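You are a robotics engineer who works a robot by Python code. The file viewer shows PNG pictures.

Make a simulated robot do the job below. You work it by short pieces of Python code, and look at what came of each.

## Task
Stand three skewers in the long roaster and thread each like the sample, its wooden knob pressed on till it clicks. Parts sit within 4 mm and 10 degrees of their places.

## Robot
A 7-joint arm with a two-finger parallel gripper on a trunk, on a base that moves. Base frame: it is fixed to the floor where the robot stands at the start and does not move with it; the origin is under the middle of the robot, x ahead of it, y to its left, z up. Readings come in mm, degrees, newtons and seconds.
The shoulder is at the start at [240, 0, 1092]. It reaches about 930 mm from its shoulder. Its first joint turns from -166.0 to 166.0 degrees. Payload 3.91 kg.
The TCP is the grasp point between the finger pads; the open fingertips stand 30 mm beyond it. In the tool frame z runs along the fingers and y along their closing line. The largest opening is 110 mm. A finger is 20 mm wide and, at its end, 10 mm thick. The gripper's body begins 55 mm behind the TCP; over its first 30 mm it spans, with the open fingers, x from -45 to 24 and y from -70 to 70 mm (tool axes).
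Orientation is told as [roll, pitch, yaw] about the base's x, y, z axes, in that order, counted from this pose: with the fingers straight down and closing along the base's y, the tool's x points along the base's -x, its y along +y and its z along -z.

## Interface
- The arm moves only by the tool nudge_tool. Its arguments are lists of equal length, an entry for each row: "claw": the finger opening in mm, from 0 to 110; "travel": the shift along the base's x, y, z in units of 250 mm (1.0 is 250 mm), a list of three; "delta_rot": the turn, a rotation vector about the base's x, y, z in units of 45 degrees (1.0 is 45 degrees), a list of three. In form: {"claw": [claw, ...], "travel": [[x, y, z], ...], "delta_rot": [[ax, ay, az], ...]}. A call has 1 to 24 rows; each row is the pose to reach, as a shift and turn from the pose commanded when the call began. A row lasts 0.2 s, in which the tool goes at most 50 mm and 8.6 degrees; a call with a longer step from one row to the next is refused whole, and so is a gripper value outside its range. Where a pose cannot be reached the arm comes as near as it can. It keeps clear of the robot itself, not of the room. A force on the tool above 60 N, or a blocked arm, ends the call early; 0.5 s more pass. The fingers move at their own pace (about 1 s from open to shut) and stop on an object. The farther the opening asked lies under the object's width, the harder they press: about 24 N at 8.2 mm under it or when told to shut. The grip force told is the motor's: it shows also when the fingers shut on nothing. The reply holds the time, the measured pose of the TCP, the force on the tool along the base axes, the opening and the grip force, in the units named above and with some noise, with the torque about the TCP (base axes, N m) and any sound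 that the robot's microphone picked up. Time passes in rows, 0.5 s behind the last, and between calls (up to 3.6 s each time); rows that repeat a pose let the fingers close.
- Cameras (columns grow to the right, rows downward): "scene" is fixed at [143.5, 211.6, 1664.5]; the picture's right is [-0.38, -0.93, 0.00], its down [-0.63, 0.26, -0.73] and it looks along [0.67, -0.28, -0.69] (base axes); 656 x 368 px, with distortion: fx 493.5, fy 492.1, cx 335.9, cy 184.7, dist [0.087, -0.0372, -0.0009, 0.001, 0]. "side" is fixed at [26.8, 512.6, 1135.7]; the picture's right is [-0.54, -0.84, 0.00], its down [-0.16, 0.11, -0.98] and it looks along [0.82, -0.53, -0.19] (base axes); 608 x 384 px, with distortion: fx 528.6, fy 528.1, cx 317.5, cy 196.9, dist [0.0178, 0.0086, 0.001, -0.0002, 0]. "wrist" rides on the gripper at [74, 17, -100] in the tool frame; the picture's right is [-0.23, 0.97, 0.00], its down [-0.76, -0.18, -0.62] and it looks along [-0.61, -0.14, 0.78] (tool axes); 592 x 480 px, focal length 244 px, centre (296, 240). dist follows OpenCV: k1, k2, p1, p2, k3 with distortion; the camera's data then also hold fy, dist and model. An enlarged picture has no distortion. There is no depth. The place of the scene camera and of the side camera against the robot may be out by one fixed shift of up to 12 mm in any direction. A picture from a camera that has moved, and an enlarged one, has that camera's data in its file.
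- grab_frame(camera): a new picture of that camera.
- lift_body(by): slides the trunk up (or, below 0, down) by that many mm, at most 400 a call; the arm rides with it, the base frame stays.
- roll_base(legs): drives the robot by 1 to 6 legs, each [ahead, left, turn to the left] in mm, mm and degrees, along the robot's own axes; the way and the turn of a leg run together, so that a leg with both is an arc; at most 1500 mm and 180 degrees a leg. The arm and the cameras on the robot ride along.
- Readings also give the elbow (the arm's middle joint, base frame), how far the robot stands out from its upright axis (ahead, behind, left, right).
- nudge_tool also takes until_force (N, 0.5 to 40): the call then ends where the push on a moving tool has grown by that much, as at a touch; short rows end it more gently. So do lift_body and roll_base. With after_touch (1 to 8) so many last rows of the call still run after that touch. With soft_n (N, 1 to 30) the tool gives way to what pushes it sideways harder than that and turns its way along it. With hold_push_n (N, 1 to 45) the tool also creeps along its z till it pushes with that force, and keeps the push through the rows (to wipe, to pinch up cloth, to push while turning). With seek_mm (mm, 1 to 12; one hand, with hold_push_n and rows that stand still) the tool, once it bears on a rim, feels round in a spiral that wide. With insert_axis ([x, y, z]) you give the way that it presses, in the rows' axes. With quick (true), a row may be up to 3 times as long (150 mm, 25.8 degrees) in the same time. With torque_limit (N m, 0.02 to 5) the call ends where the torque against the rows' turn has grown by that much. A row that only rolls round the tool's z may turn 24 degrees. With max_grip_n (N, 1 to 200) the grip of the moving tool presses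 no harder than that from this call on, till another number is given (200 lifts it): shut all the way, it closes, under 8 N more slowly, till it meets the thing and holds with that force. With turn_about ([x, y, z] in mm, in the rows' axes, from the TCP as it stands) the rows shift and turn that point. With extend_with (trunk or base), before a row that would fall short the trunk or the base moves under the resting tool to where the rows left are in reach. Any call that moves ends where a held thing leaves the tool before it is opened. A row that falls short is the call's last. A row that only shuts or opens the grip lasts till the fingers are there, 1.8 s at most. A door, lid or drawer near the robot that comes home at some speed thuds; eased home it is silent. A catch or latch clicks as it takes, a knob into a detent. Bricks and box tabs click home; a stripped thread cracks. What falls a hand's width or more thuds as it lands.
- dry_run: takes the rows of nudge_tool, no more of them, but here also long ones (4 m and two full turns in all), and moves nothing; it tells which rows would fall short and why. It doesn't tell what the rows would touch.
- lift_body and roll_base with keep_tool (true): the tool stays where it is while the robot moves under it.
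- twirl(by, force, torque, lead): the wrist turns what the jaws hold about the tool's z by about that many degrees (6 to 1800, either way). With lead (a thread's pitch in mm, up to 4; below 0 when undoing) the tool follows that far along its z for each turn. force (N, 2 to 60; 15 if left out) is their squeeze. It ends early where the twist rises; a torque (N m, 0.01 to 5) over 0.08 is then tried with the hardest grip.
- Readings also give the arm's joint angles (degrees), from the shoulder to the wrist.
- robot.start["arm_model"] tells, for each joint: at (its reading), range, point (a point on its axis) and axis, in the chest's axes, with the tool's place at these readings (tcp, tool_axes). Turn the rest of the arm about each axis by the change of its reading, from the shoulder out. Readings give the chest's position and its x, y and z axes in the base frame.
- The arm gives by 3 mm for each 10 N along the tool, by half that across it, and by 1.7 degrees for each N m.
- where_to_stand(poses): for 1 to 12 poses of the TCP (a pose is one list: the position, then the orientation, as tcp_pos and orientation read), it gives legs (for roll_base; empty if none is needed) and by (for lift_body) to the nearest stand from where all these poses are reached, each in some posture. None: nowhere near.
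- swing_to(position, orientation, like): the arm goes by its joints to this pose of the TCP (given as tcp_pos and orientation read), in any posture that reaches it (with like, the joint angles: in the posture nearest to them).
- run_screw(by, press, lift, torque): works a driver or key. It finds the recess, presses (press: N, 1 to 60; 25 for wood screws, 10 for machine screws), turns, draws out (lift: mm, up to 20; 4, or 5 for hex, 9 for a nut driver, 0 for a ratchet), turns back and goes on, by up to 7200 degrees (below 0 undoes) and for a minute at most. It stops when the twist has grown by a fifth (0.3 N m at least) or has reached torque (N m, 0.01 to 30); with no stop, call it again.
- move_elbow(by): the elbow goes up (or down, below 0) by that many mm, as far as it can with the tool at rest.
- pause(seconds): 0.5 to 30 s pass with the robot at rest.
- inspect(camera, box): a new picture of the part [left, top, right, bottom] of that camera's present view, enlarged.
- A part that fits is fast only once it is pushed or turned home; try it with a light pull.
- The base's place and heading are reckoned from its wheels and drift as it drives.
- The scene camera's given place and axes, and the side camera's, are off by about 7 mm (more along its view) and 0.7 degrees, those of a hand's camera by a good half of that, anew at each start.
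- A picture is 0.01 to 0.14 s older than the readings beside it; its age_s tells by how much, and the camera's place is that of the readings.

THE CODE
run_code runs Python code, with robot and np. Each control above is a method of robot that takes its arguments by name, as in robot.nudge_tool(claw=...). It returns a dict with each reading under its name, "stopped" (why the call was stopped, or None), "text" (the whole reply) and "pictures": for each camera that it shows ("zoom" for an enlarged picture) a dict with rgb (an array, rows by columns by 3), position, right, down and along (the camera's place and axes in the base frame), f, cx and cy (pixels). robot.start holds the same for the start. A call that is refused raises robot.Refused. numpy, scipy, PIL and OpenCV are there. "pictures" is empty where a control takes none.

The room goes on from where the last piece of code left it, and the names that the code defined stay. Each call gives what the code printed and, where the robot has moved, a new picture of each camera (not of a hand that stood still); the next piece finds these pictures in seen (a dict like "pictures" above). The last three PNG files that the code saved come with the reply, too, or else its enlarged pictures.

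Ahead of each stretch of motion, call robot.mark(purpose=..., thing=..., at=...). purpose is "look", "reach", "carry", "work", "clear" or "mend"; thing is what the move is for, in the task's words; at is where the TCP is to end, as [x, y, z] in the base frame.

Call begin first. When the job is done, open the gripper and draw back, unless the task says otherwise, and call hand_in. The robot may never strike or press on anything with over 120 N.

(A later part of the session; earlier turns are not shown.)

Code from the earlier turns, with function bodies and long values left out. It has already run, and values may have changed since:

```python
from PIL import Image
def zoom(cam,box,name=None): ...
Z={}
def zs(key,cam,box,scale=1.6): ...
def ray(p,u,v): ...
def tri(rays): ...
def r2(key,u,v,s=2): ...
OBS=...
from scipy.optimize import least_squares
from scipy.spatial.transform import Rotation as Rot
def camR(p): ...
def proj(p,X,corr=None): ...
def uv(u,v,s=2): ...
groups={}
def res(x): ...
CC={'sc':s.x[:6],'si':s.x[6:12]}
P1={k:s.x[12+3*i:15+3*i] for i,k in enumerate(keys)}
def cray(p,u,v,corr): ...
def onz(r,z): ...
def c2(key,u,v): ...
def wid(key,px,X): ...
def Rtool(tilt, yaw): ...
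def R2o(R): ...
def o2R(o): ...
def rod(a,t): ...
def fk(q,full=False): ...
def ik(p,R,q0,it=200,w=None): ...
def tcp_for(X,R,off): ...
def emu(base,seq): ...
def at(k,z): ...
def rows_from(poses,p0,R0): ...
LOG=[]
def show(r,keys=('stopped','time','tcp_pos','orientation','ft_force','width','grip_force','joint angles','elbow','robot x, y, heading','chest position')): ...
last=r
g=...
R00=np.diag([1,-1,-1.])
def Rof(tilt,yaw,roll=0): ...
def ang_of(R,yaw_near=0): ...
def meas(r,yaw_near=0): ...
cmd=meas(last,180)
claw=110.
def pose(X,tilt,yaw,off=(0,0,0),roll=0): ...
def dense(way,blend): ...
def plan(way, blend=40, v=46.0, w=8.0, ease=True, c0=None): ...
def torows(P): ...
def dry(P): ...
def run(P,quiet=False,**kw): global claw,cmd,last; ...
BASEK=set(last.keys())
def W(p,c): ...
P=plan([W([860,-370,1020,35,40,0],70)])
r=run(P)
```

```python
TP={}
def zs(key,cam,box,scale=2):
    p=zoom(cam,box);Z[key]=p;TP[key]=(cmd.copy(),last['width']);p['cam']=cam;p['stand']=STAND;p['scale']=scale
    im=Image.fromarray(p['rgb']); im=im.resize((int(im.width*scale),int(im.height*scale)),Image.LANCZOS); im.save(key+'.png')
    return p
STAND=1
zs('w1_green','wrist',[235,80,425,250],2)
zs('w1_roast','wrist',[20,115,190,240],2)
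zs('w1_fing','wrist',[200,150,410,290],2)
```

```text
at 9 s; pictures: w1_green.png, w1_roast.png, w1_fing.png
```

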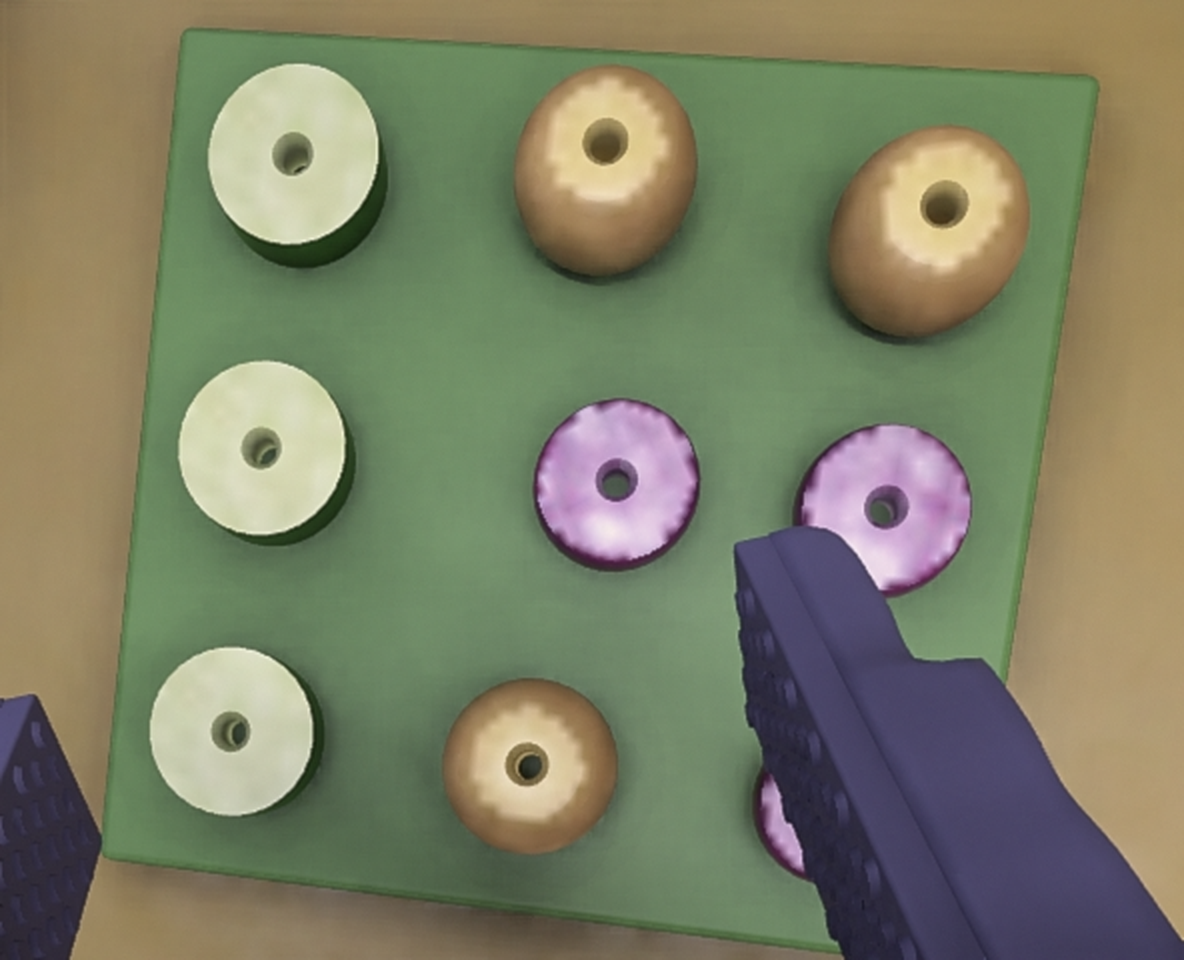

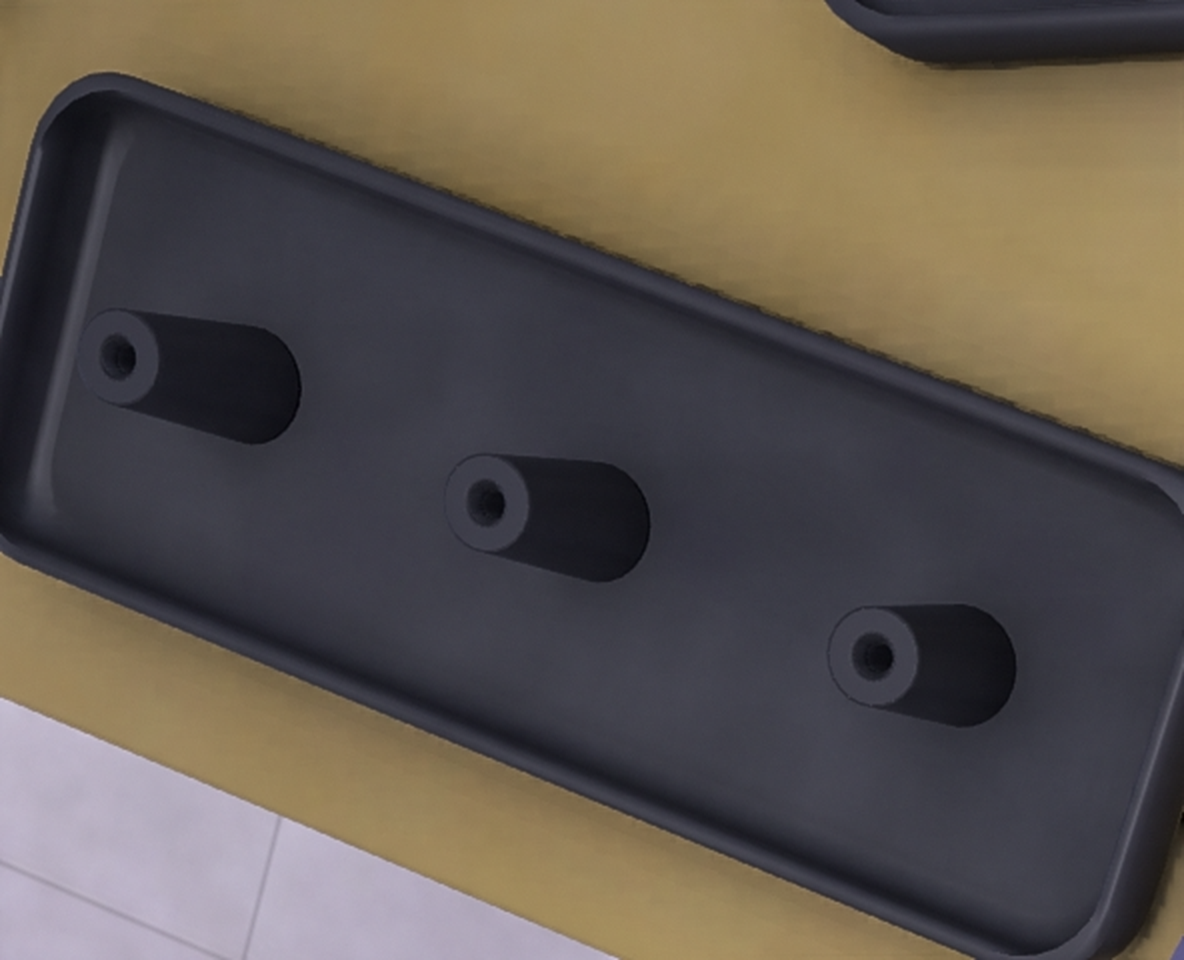

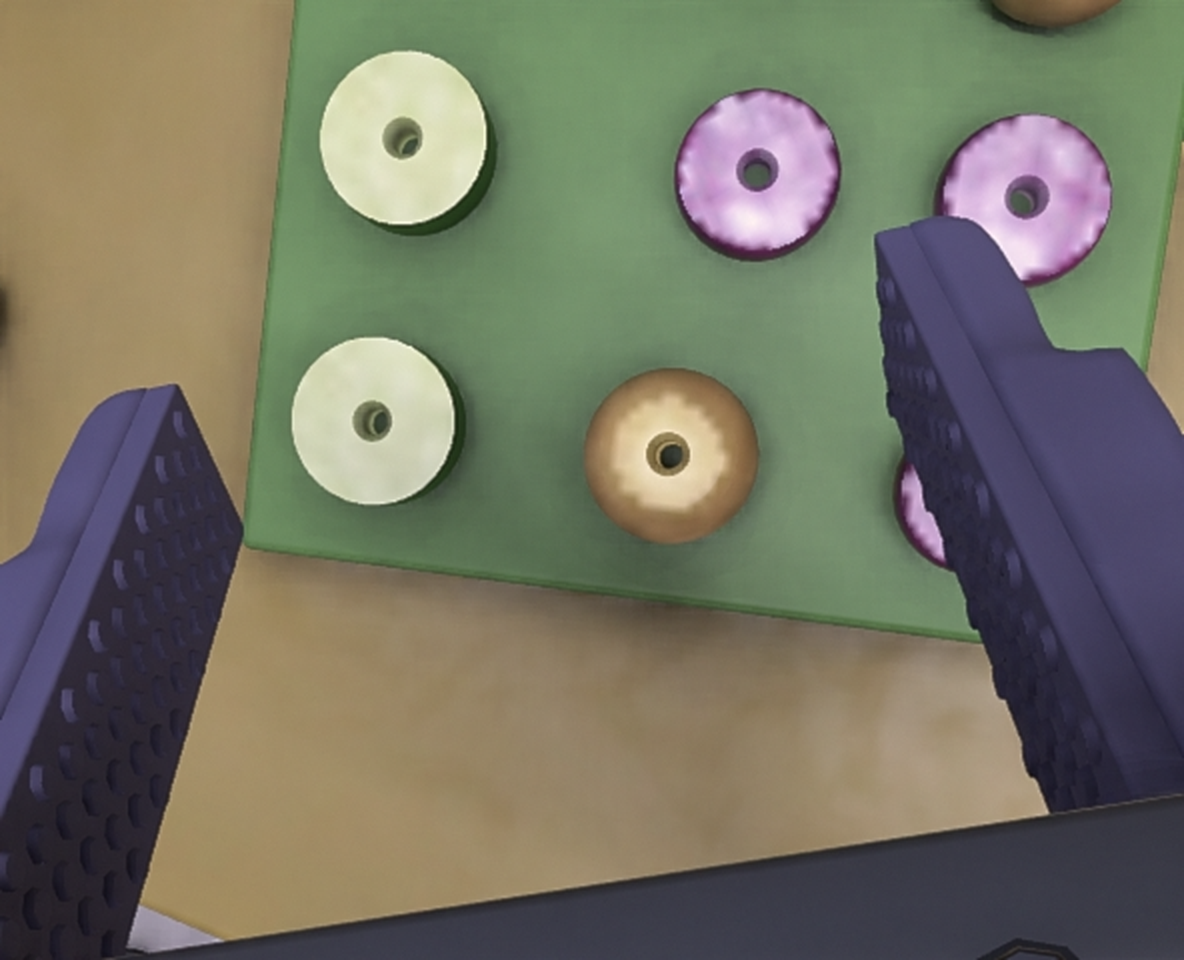

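```python
zs('sc_h1','scene',[410,80,520,142],2)
zs('si_h1','side',[415,95,520,162],2)
```

```text
at 9 s; pictures: sc_h1.png, si_h1.png
```

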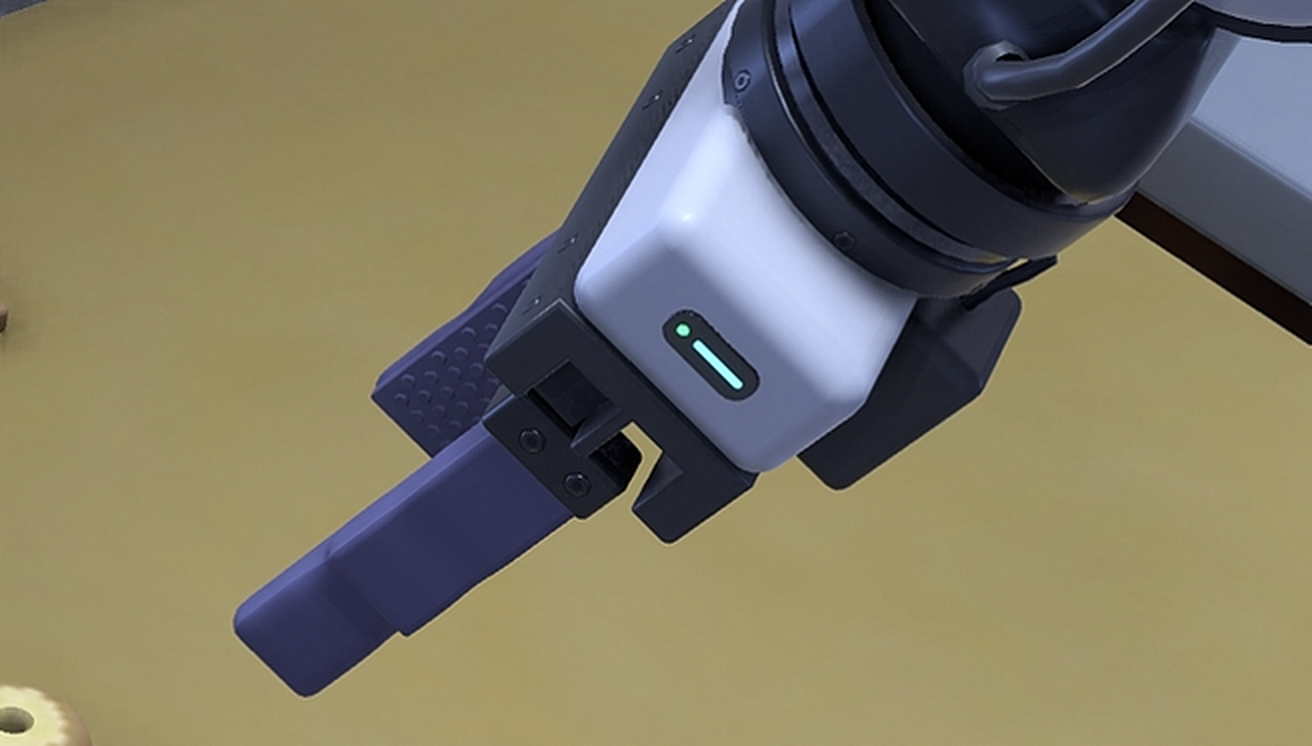

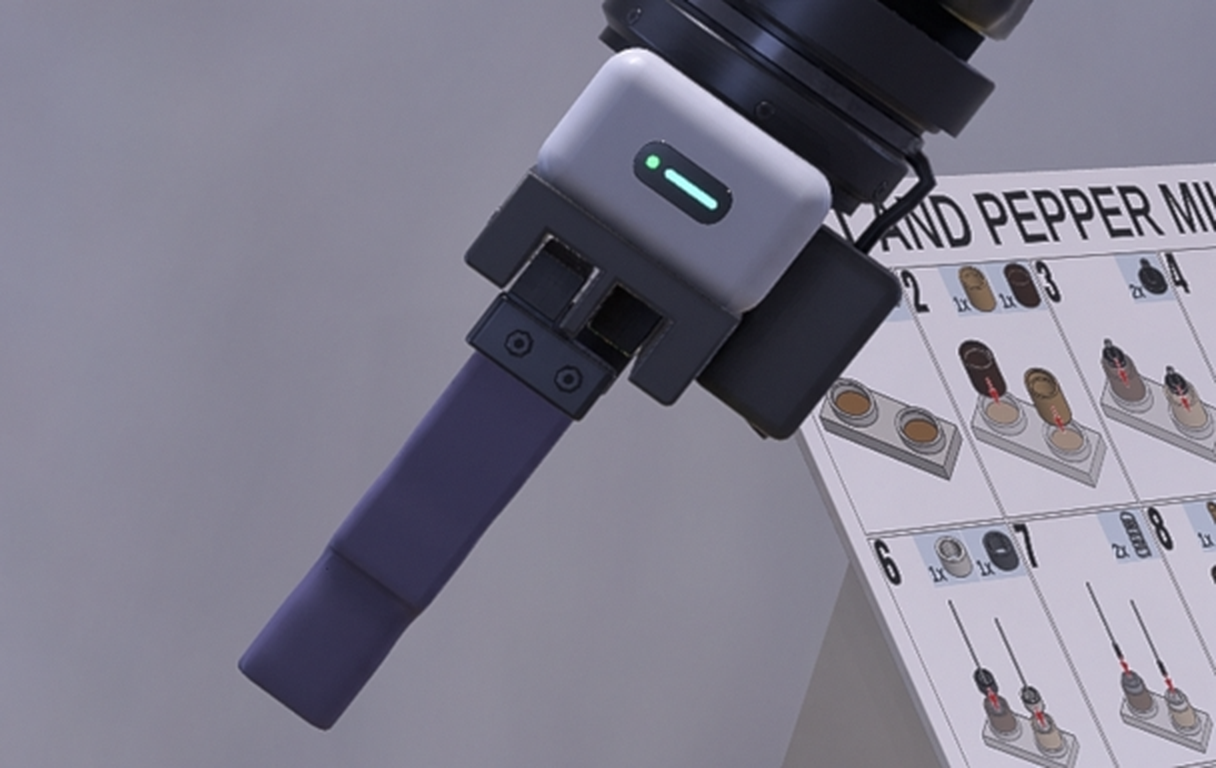

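```python
from scipy.sparse import lil_matrix
M0R=np.array([[-0.2268,0.974,0],[-0.7616,-0.1777,-0.6232],[-0.607,-0.1409,0.782]]);U,_,Vt=np.linalg.svd(M0R);M0R=U@Vt
M0t=np.array([74,17,-100.])
def tool_from_cam(p):
    U,_,Vt=np.linalg.svd(camR(p));R=(U@Vt).T@M0R;return np.array(p['position'])-R@M0t,R
STOP={}
def add_stop(name,r,wp,stand):
    t2,R2=tool_from_cam(wp);t1=np.array(r['tcp_pos']);R1=o2R(r['orientation'])
    STOP[name]=dict(t=(t1+t2)/2,R=Rot.from_matrix([R1,R2]).mean().as_matrix(),w=r['width'],stand=stand)
    print(name,'cam-read',(t2-t1).round(1),Rot.from_matrix(R2@R1.T).as_rotvec(degrees=True).round(2))
add_stop('s0',robot.start,robot.start['pictures']['wrist'],0)
add_stop('s1',LOG[0],Z['w0_roast'],1)
add_stop('s2',last,Z['w1_green'],1)
Z['w_start']=dict(robot.start['pictures']['wrist'],scale=1)
OB=[]  # (pic,u,v,point,stop,sigma)
def ob(pic,stop,sig=0.7,**pts):
    for k,(u,v) in pts.items(): OB.append((pic,*uv(u,v,Z[pic].get('scale',2)),k,stop,sig))
for k,v in OBS.items():
    for key,u,vv in v: ob(key,None,2.0 if k[:2] in('gb','nb') else 0.6,**{k:(u,vv)})
ob('w0_roast','s1',H3=(556,625));ob('w0_green','s1',C3=(951,572))
ob('w1_green','s2',C1=(293,153),C2=(261,447),C3=(230,731),P1=(605,140),P2=(944,202),P3=(526,763),O1=(616,479),O2=(886,506))
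ob('w1_roast','s2',H1=(119,356),H2=(486,501),H3=(873,656))
ob('w1_fing','s2',1.2,f_mp=(178,385),f_mm=(244,528),f_pp=(876,236))
ob('w_start','s0',0.8,f_mp=(201,210),f_mm=(214,234),f_pp=(393,169))
ob('sc_h1','s2',0.8,led=(683,330));ob('si_h1','s2',0.8,led=(653,162));ob('sc_h1','s2',1.5,f_pp=(371,397))
ob('sc_fing2','s1',1.5,f_mm=(769,470),f_mp=(838,518))
ob('si_fing','s0',4,f_pp=(422,604),f_mm=(904,476));ob('sc_fing','s0',3,f_pp=(568,603))
CAL=dict(sc=CC['sc'].copy(),si=CC['si'].copy(),w=np.zeros(6),led=np.array([5,-62,-90.]),fing=np.array([10,0,30.]),st1=np.zeros(3))
PTS={k:v.copy() for k,v in P1.items()}
GROUPS=[(g,1.0 if n in('gb','nb') else 0.25) for n,g in groups.items()]
def rv(v): return Rot.from_rotvec(np.radians(v)).as_matrix()
def standT(V,s):
    if s==0: return np.eye(3),np.zeros(3)
    a=V['st%d'%s];R=rv([0,0,a[2]]);c=STC[s];return R,c-R@c+np.r_[a[:2],0]
STC={1:np.array([119,-331,0.])}
def toolW(V,stop):
    S=STOP[stop];d=V.get('n_'+stop,np.zeros(6));Rs,ts=standT(V,S['stand'])
    return Rs@(S['t']+d[:3])+ts,Rs@rv(d[3:])@S['R']
def mount(V): return M0t+V['w'][:3],M0R@rv(V['w'][3:]).T
def camW(V,pic,stop):
    p=Z[pic];c=pic[:2]
    if c in('sc','si'): return np.array(p['position'])+V[c][:3],camR(p)@rv(V[c][3:]).T
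    t,R=toolW(V,stop);mt,mR=mount(V);return t+R@mt,mR@R.T
def toolpt(V,k,w):
    if k=='led': return V['led']
    a,dy,z=V['fing'];sy=1 if k[2]=='p' else -1;sx=1 if k[3]=='p' else -1
    return np.array([sx*a,sy*(w/2+dy),z])
def resid(V,detail=False):
    r=[];cache={};det=[]
    for pic,u,v,k,stop,sig in OB:
        if (pic,stop) not in cache: cache[pic,stop]=camW(V,pic,stop)
        o,R=cache[pic,stop]
        if k=='led' or k[:2]=='f_':
            t,Rt=toolW(V,stop);X=t+Rt@toolpt(V,k,STOP[stop]['w'])
        else: X=V['p_'+k]
        c=R@(X-o);p=Z[pic];e=np.array([p['cx']+p['f']*c[0]/c[2]-u,p['cy']+p['f']*c[1]/c[2]-v])
        r+=list(e/sig);det.append((pic,k,(e/sig).round(1)))
    for ks,sg in GROUPS:
        z=np.array([V['p_'+k][2] for k in ks]);r+=list((z-z.mean())/sg)
    for c in('sc','si'): r+=list(V[c][:3]/7)+list(V[c][3:]/0.5)
    r+=list(V['w'][:3]/3)+list(V['w'][3:]/0.3)+list((V['fing']-[10,0,30])/[1,0.7,0.5])+list((V['led']-[5,-62,-90])/30)
    for k in V:
        if k[:2]=='st': r+=list(V[k]/[8,8,0.6])
        if k[:2]=='n_': r+=list(V[k][:3]/0.5)+list(V[k][3:]/0.08)
    return det if detail else np.array(r)
V=dict(CAL)
def solve(show=()):
    global V,SD
    for k in {o[3] for o in OB}:
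        if k!='led' and k[:2]!='f_' and 'p_'+k not in V: V['p_'+k]=PTS[k].copy()
    for s_ in STOP: V.setdefault('n_'+s_,np.zeros(6))
    ks=list(V);ix=np.cumsum([0]+[len(V[k]) for k in ks])
    un=lambda x:{k:x[ix[i]:ix[i+1]] for i,k in enumerate(ks)}
    s=least_squares(lambda x:resid(un(x)),np.concatenate([V[k] for k in ks]),method='lm',max_nfev=3000)
    V=un(s.x);SD=un(np.sqrt(np.diag(np.linalg.inv(s.jac.T@s.jac))))
    print('cost',round(s.cost,1),'n',len(s.fun),len(s.x))
    for k in ks:
        if k[:2] not in('p_','n_'): print(k,V[k].round(2),SD[k].round(2))
    print('bad',[d for d in resid(V,True) if np.abs(d[2]).max()>2.2])
    for k in show: print(k,G(k).round(1),SD['p_'+k].round(1))
def w2r(X): Rs,ts=standT(V,STAND);return Rs.T@(X-ts)
def G(k): return w2r(V['p_'+k])
solve(['H1','H2','H3','S1t','S1c','S2t','S2c','S3t','S3c','C1','P1','O1','W1','T1','K1','gb1','nb1'])
```

```text
s0 cam-read [ 0.1 -0.7  1.8] [ 0.01 -0.    0.1 ]
s1 cam-read [ 1.  -0.4  0.2] [-0.04 -0.05 -0.17]
s2 cam-read [ 0.2 -0.3  0.7] [ 0.06 -0.04 -0.06]
cost 12.4 n 264 144
sc [-9.88 -3.79  1.59  0.22  0.44 -0.49] [2.04 2.28 2.5  0.12 0.1  0.22]
si [ 4.83 -0.95 -4.35  0.15 -0.12  0.19] [3.14 2.79 1.58 0.08 0.08 0.22]
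w [-2.6  -0.12  3.98 -0.14 -0.    0.01] [0.56 0.3  0.87 0.11 0.11 0.11]
led [  6.6  -57.   -88.14] [0.59 1.05 0.82]
fing [ 9.5   0.92 29.88] [0.16 0.28 0.49]
st1 [-1.78  8.22  0.08] [1.39 2.5  0.25]
bad []
H1 [748.   26.7 833.2] [1.5 1.8 1.1]
H2 [761.4 -62.2 833.3] [1.4 1.8 1.1]
H3 [ 774.8 -151.2  833.2] [1.3 1.8 1.1]
S1t [1208.3 -315.6  977.6] [2.6 3.3 1.2]
S1c [1213.1 -312.9  837. ] [2.7 3.4 1.4]
S2t [1212.8 -385.5  977.7] [2.7 3.4 1.2]
S2c [1217.4 -382.6  837. ] [2.8 3.4 1.4]
S3t [1217.2 -455.2  977.6] [2.9 3.5 1.2]
S3c [1221.7 -452.3  837.1] [2.9 3.6 1.4]
C1 [ 968.2 -252.9  825.1] [1.8 2.4 1.1]
P1 [ 994.6 -317.6  840.1] [1.9 2.5 1.1]
O1 [ 939.2 -352.4  823.2] [1.8 2.3 1.2]
W1 [801.  311.5 823.7] [2.5 2.4 1.4]
T1 [793.4 230.8 834. ] [2.2 2.2 1.3]
K1 [937.5 333.9 831.9] [2.8 2.8 1.4]
gb1 [756.1 336.2 807.8] [3.  2.4 1.7]
nb1 [ 985.1 -208.   809.3] [2.6 2.8 1.6]
at 9 s; pictures: none, as the robot has not moved
```

```python
def rodpt(k,h):
    c,t=G(k+'c'),G(k+'t');return c+(t-c)*h/(t[2]-c[2])
g=rodpt('S1',55);print(g)
P=plan([W(pose(g,65,-5,(0,0,15+50)),40)]);dry(P)
r=run(P)
add_stop('s3',r,r['pictures']['wrist'],1)
```

```text
[1211.17761124 -313.94520772  892.02687209]
9 rows: every row is in reach
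t 11.4 stop None meas [ 1.1521e+03 -3.0900e+02  9.1950e+02  6.4800e+01 -4.9000e+00  2.0000e-01] d [-0.4 -0.2  0.  -0.2  0.1  0.2] F [-0.1, 0.7, -0.9] w 41.9 g 0.1 elb [668.2, -489.0, 1058.3] q [44.9, 85.4, -96.8, 75.8, -154.8, 45.2, 75.4] chest z 1089.7 {"joints allow a turn about the tool's z of": [120.0, -300.0]}
Traceback (most recent call last):
  File "code20", line 7, in <module>
    add_stop('s3',r,r['pictures']['wrist'],1)
                    ~~~~~~~~~~~~~^^^^^^^^^
KeyError: 'wrist'
at 11 s; pictures: scene, wrist, side
```

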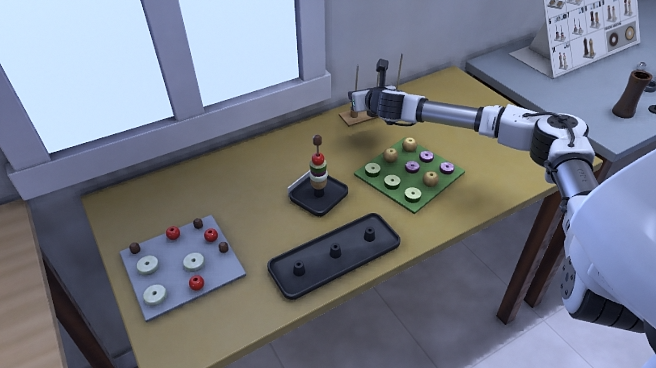

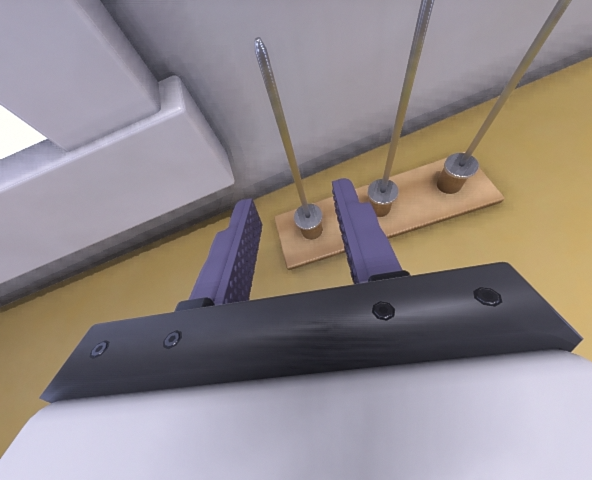

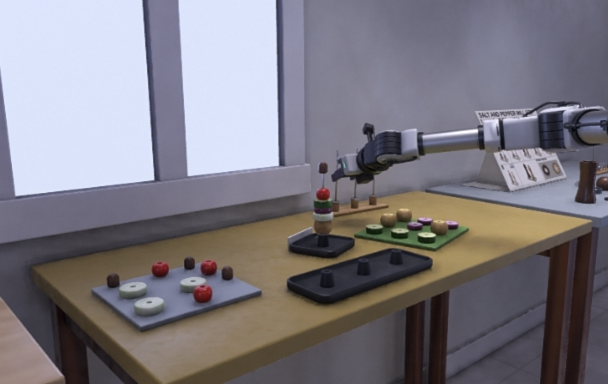

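```python
def stop(name): add_stop(name,last,robot.grab_frame(camera='wrist')['pictures']['wrist'],STAND)
stop('s3')
zs('w3_a','wrist',[230,140,490,250],2)
zs('w3_b','wrist',[215,20,315,100],1)
zs('si_h3','side',[310,135,400,215],2)
```

```text
s3 cam-read [-0.7  0.8 -0.2] [ 0.03 -0.14  0.04]
at 11 s; pictures: w3_a.png, w3_b.png, si_h3.png
```

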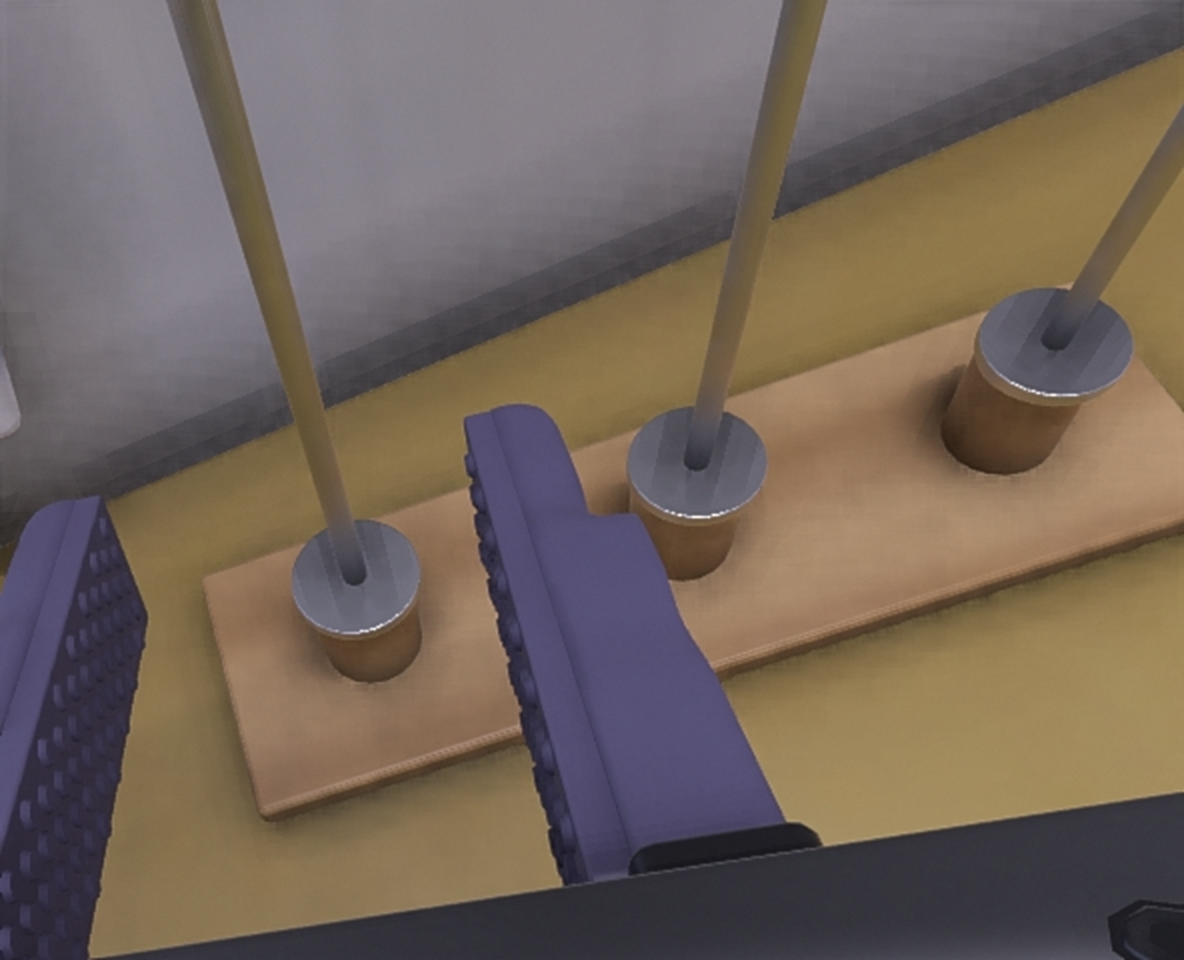

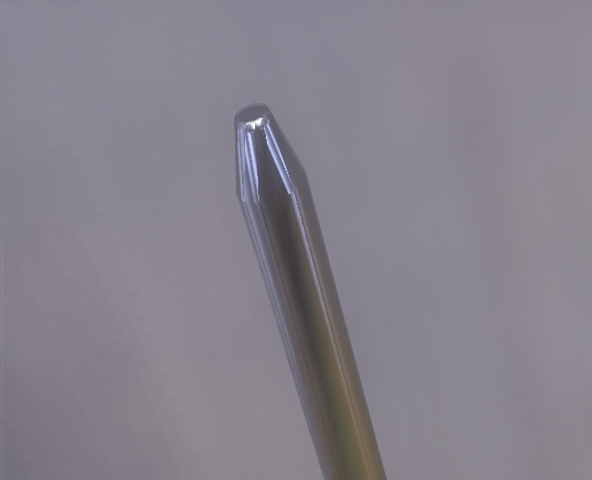

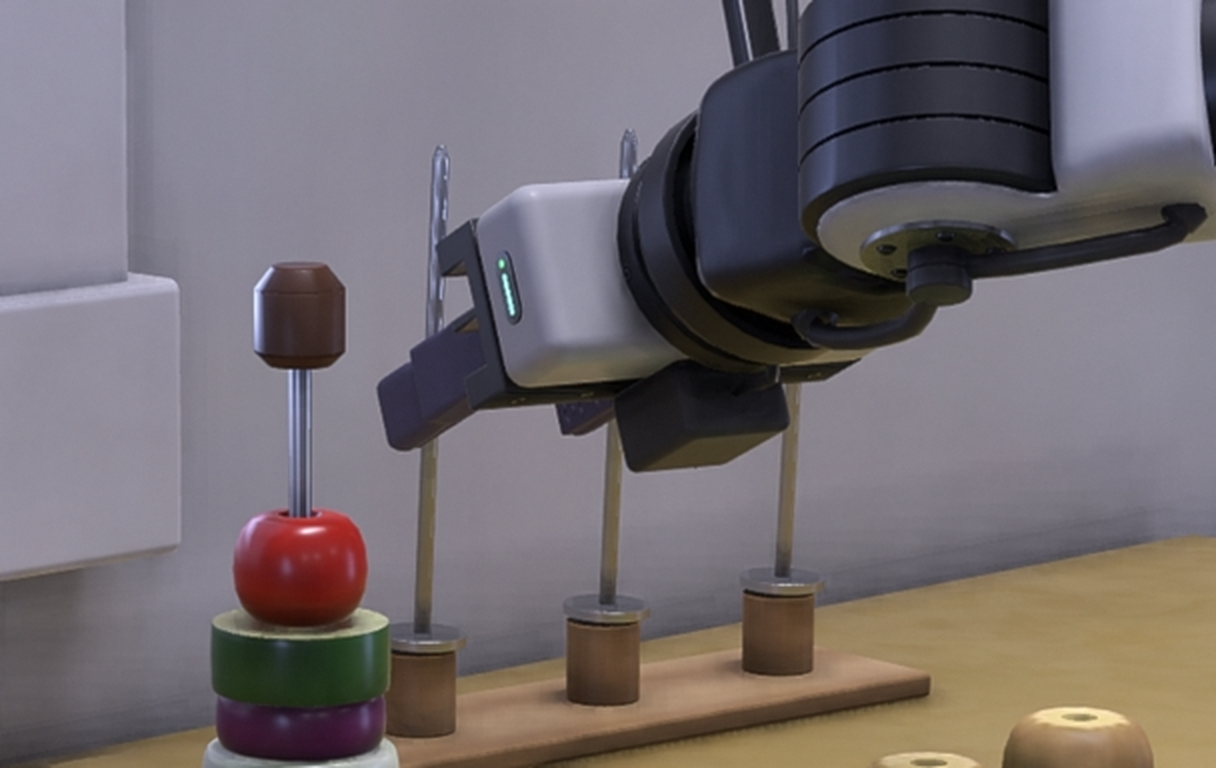

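```python
ob('w3_a','s3',S1c=(355,575),S2c=(697,461),S3c=(1055,340))
ob('w3_a','s3',1.2,f_mp=(101,496),f_mm=(148,616),f_pp=(465,418))
ob('w3_b','s3',1.5,S1t=(251,111))
ob('si_h3','s3',0.8,led=(502,264))
solve(['H1','H2','H3','S1t','S1c','S2t','S2c','S3t','S3c'])
print(rodpt('S1',55),V['n_s3'].round(2))
```

```text
cost 34.0 n 286 150
sc [-9.94 -1.56  2.49  0.18  0.44 -0.58] [1.85 1.98 1.74 0.09 0.07 0.22]
si [ 5.32  0.98 -4.02  0.13 -0.15  0.1 ] [2.92 2.33 1.35 0.07 0.06 0.22]
w [-1.93  0.15  2.7  -0.16 -0.    0.11] [0.42 0.27 0.7  0.1  0.09 0.09]
led [  7.23 -56.84 -89.05] [0.43 0.64 0.73]
fing [ 9.6   1.78 29.94] [0.13 0.19 0.46]
st1 [-2.26  8.02  0.15] [1.23 2.18 0.23]
bad [('w3_a', 'f_mp', array([ 2.9, -0.1])), ('w3_a', 'f_mm', array([ 2.5, -0.5])), ('w3_a', 'f_pp', array([-2.9,  0.9]))]
H1 [748.6  27.  834.1] [1.4 1.7 0.8]
H2 [761.8 -62.  834.1] [1.2 1.7 0.8]
H3 [ 774.9 -151.1  834.1] [1.1 1.7 0.8]
S1t [1208.4 -316.9  978.6] [1.7 3.1 0.7]
S1c [1212.5 -313.8  838.1] [1.6 3.2 0.9]
S2t [1212.4 -386.6  978.7] [1.9 3.2 0.8]
S2c [1216.7 -383.6  838.1] [1.8 3.2 0.9]
S3t [1216.8 -456.4  978.6] [2.  3.3 0.8]
S3c [1221.2 -453.5  838.1] [1.9 3.3 0.9]
[1210.90397529 -315.03160053  893.11182269] [ 0.17  0.2   0.06  0.01 -0.01  0.02]
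at 11 s; pictures: none, as the robot has not moved
```

```python
OB[:]=[o for o in OB if not(o[0]=='w3_a' and o[3][:2]=='f_')]
solve()
g=rodpt('S1',55);print(g)
gp=pose(g,65,-5,(0,0,15))
P=plan([W(gp,22)],v=25)
P=np.r_[P,[W(gp,0)]]
r=run(P)
```

```text
cost 13.3 n 280 150
sc [-9.41 -3.73  1.84  0.22  0.47 -0.51] [1.85 2.01 1.75 0.09 0.07 0.22]
si [ 5.21 -0.84 -4.08  0.14 -0.1   0.17] [2.93 2.35 1.35 0.07 0.06 0.22]
w [-2.77 -0.16  4.01 -0.19  0.01  0.08] [0.45 0.28 0.72 0.1  0.1  0.09]
led [  6.72 -56.73 -88.06] [0.44 0.64 0.75]
fing [ 9.45  0.88 29.8 ] [0.15 0.24 0.46]
st1 [-2.15  7.3   0.17] [1.23 2.19 0.23]
bad []
[1211.30233383 -314.95854026  891.94509652]
t 13.3 stop None meas [ 1.1963e+03 -3.1410e+02  8.9840e+02  6.4900e+01 -4.9000e+00  2.0000e-01] d [-1.5 -0.3  0.1 -0.1  0.1  0.2] F [0.1, 0.8, 0.4] w 3.6 g 24.4 elb [688.1, -447.2, 1048.6] q [37.5, 83.9, -97.8, 59.8, -152.3, 36.7, 72.1] chest z 1091.2 {"joints allow a turn about the tool's z of": [120.0, -290.0]}
at 13 s; pictures: scene, wrist, side
```

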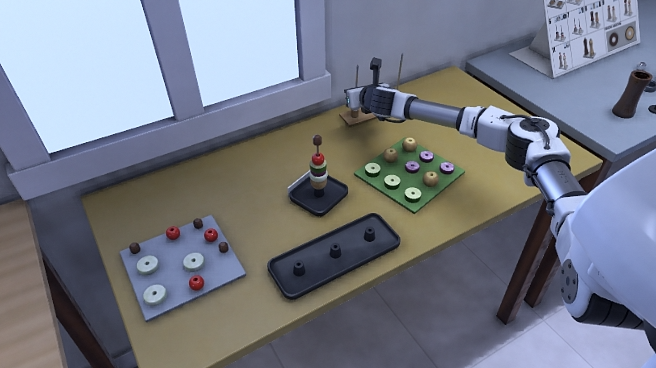

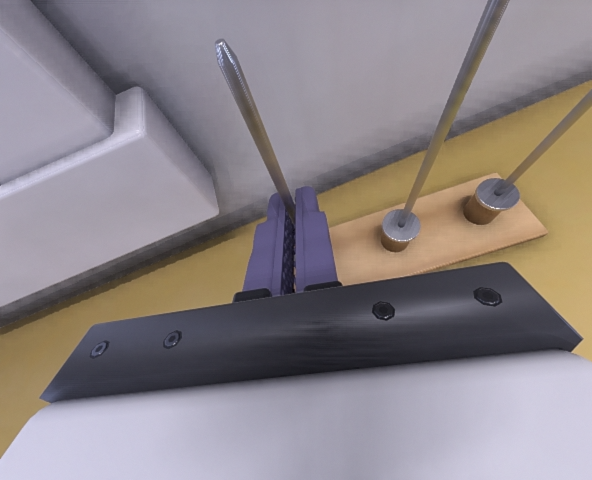

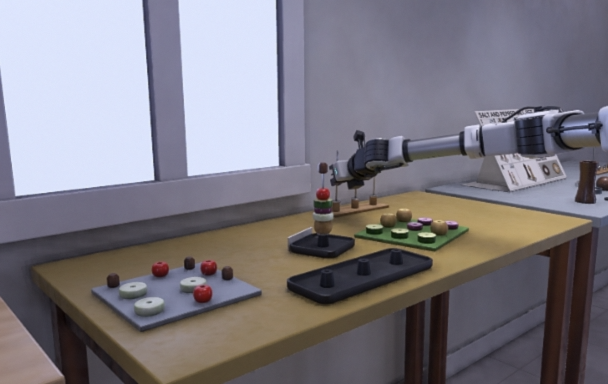

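```python
h1=G('H1');off=(0,0,15)
hov=pose(np.r_[h1[:2],940],63.5,58,off)
robot.mark(purpose='carry',thing='first skewer',at=[float(a) for a in pose(np.r_[h1[:2],891],63.5,58,off)[:3]])
P1_=plan([W(pose(g+[-0.8,0,30],65,-5,off),0)],v=16,ease=False)
sv=cmd.copy();cmd=P1_[-1][:6].copy()
P2_=plan([W(pose(g+[-2,0,68],65,-5,off),0),W(pose([860,-265,958],64,30,off),0),W(hov,0)],blend=[25,120])
cmd=sv;P=np.r_[P1_,P2_]
if dry(P): r=run(P)
```

```text
18 rows: every row is in reach
t 17.3 stop None meas [ 7.437e+02  1.430e+01  9.467e+02  6.380e+01  5.780e+01 -1.000e-01] d [ 1.9 -0.8  0.   0.3 -0.2 -0.1] F [0.5, 0.6, -0.3] w 3.6 g 24.3 elb [660.7, -500.8, 1052.2] q [47.4, 85.1, -97.8, 136.9, -152.7, 45.4, 63.8] chest z 1090.5 {"joints allow a turn about the tool's z of": [170.0, -260.0]}
at 17 s; pictures: scene, wrist, side
```

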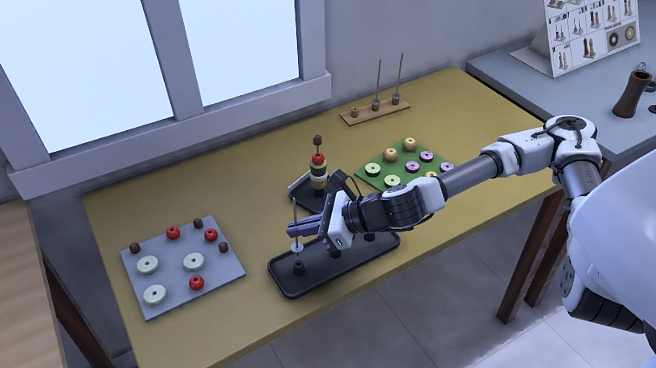

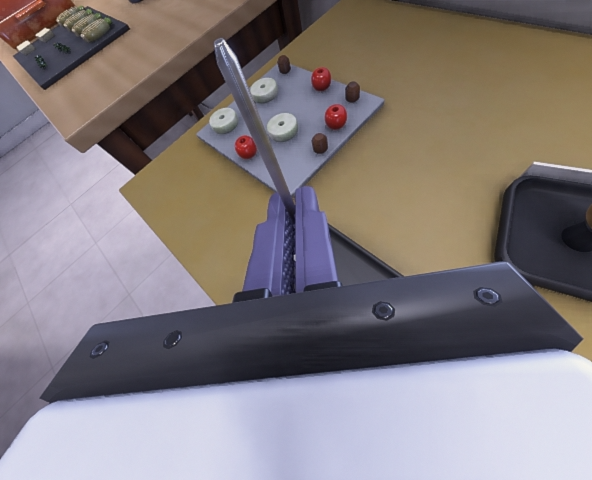

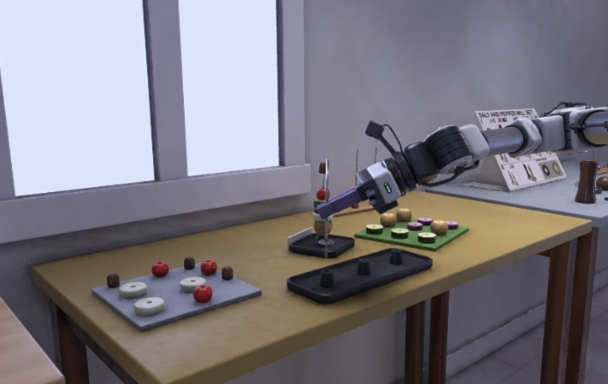

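```python
stop('s4')
zs('sc_h4','scene',[240,192,370,280],2)
zs('si_h4','side',[290,150,410,285],2)
zs('w4_grey','wrist',[195,45,395,195],2)
```

```text
s4 cam-read [ 2.2 -0.8  0.9] [-0.09  0.05 -0.02]
at 17 s; pictures: sc_h4.png, si_h4.png, w4_grey.png
```

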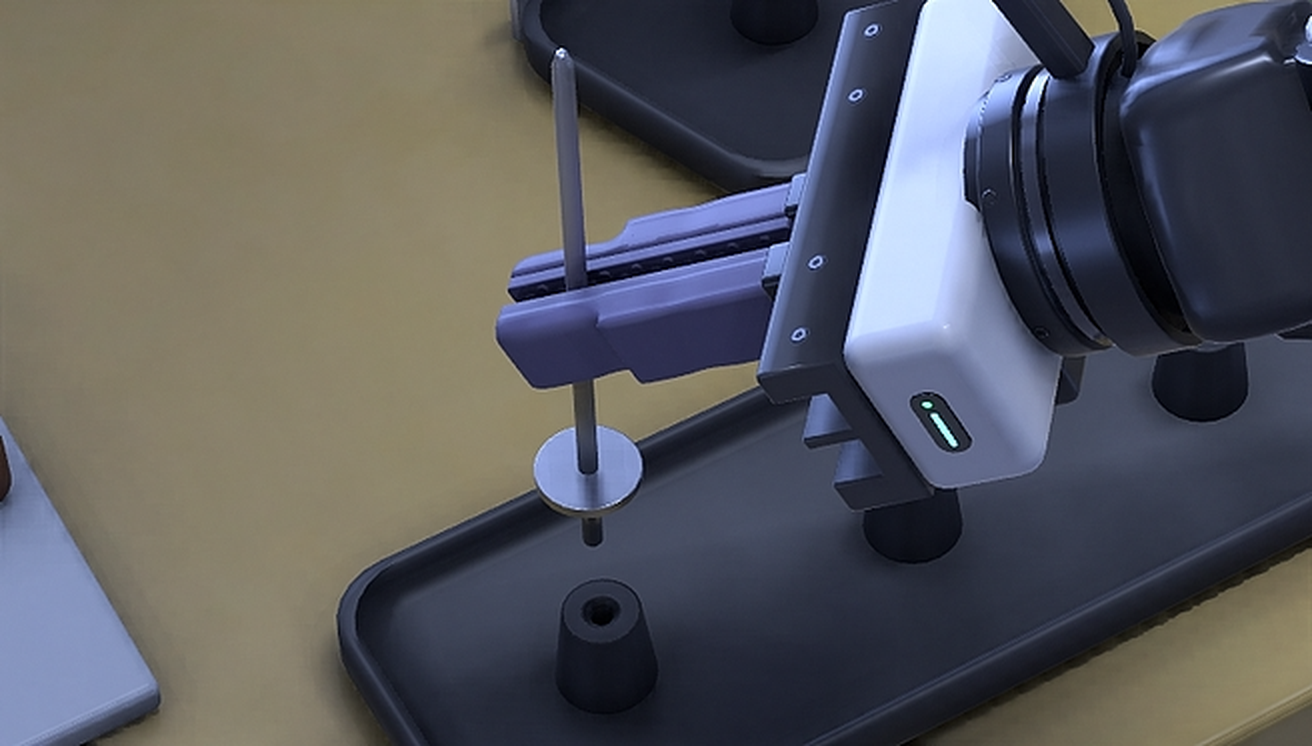

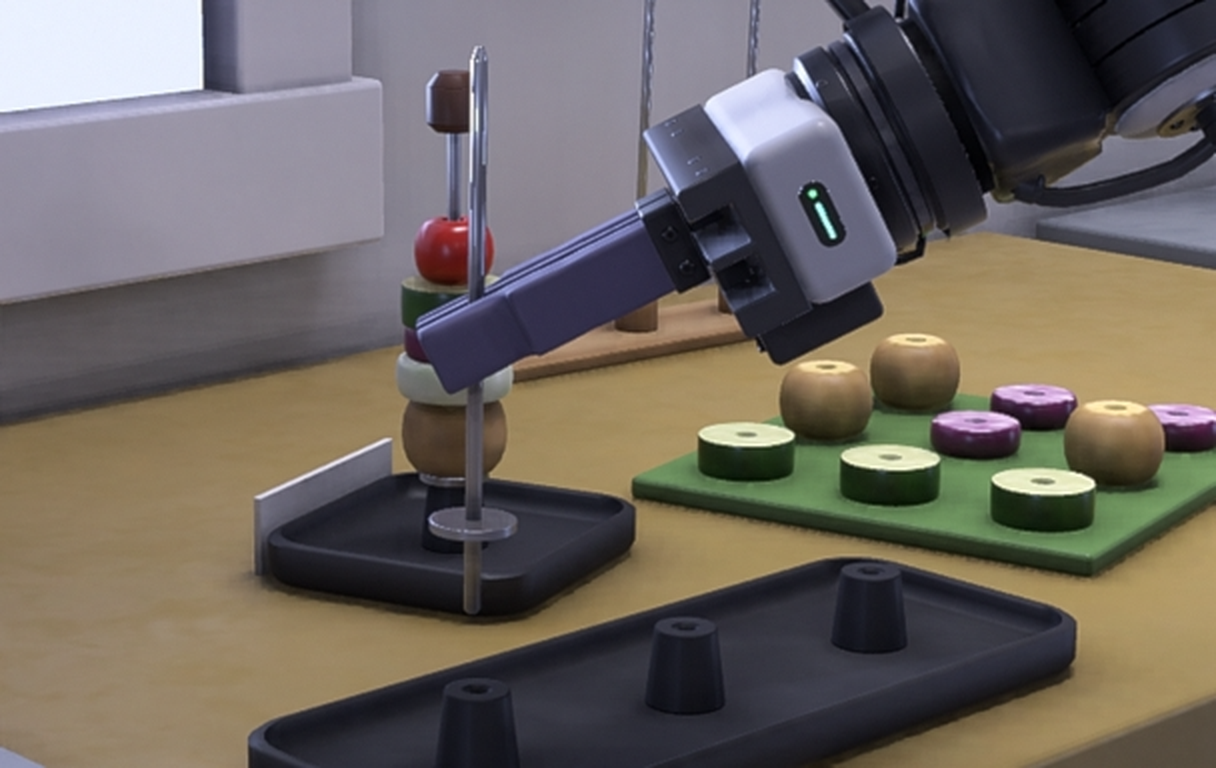

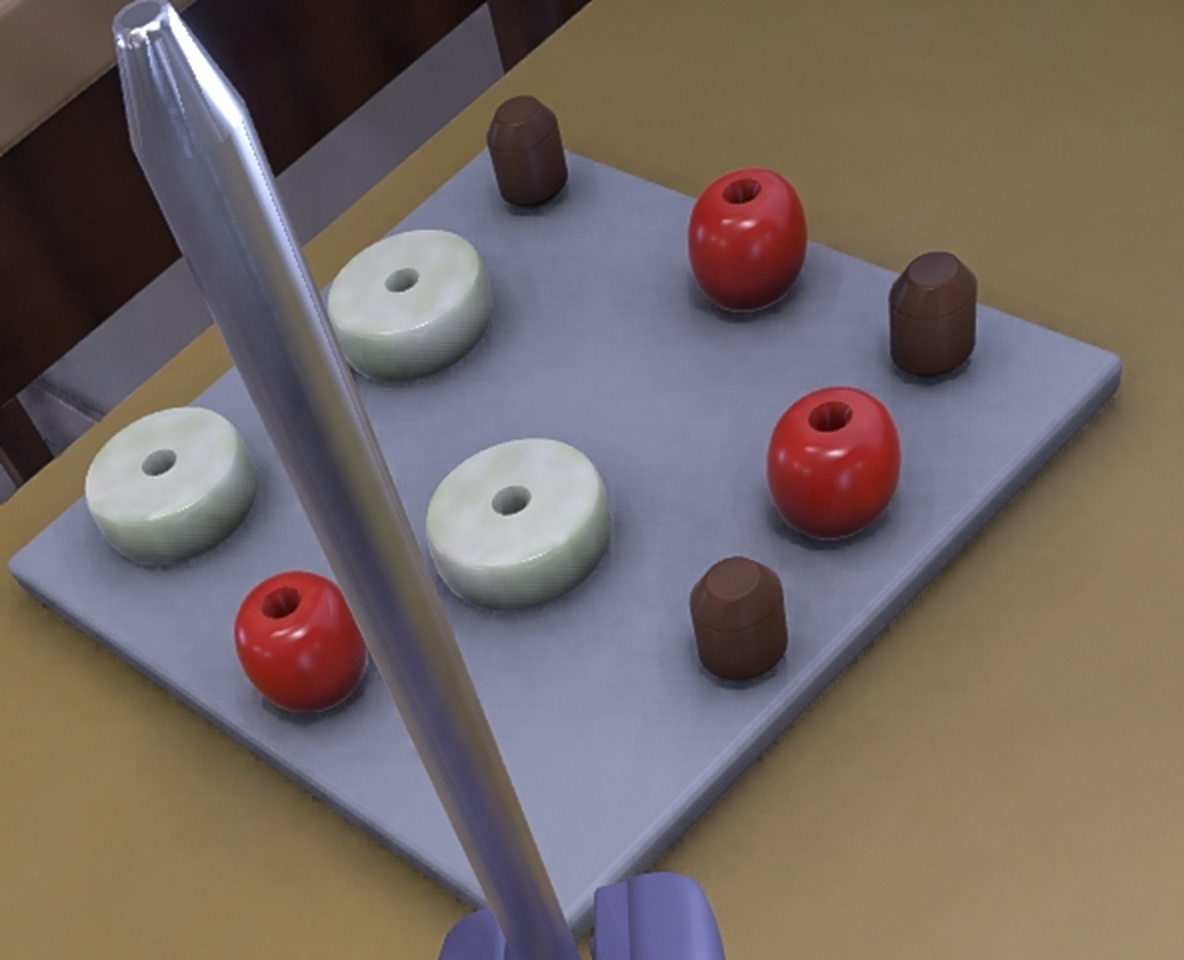

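```python
zs('sc_p4','scene',[275,238,325,280],2)
zs('si_p4','side',[300,230,355,292],2)
```

```text
at 17 s; pictures: sc_p4.png, si_p4.png
```

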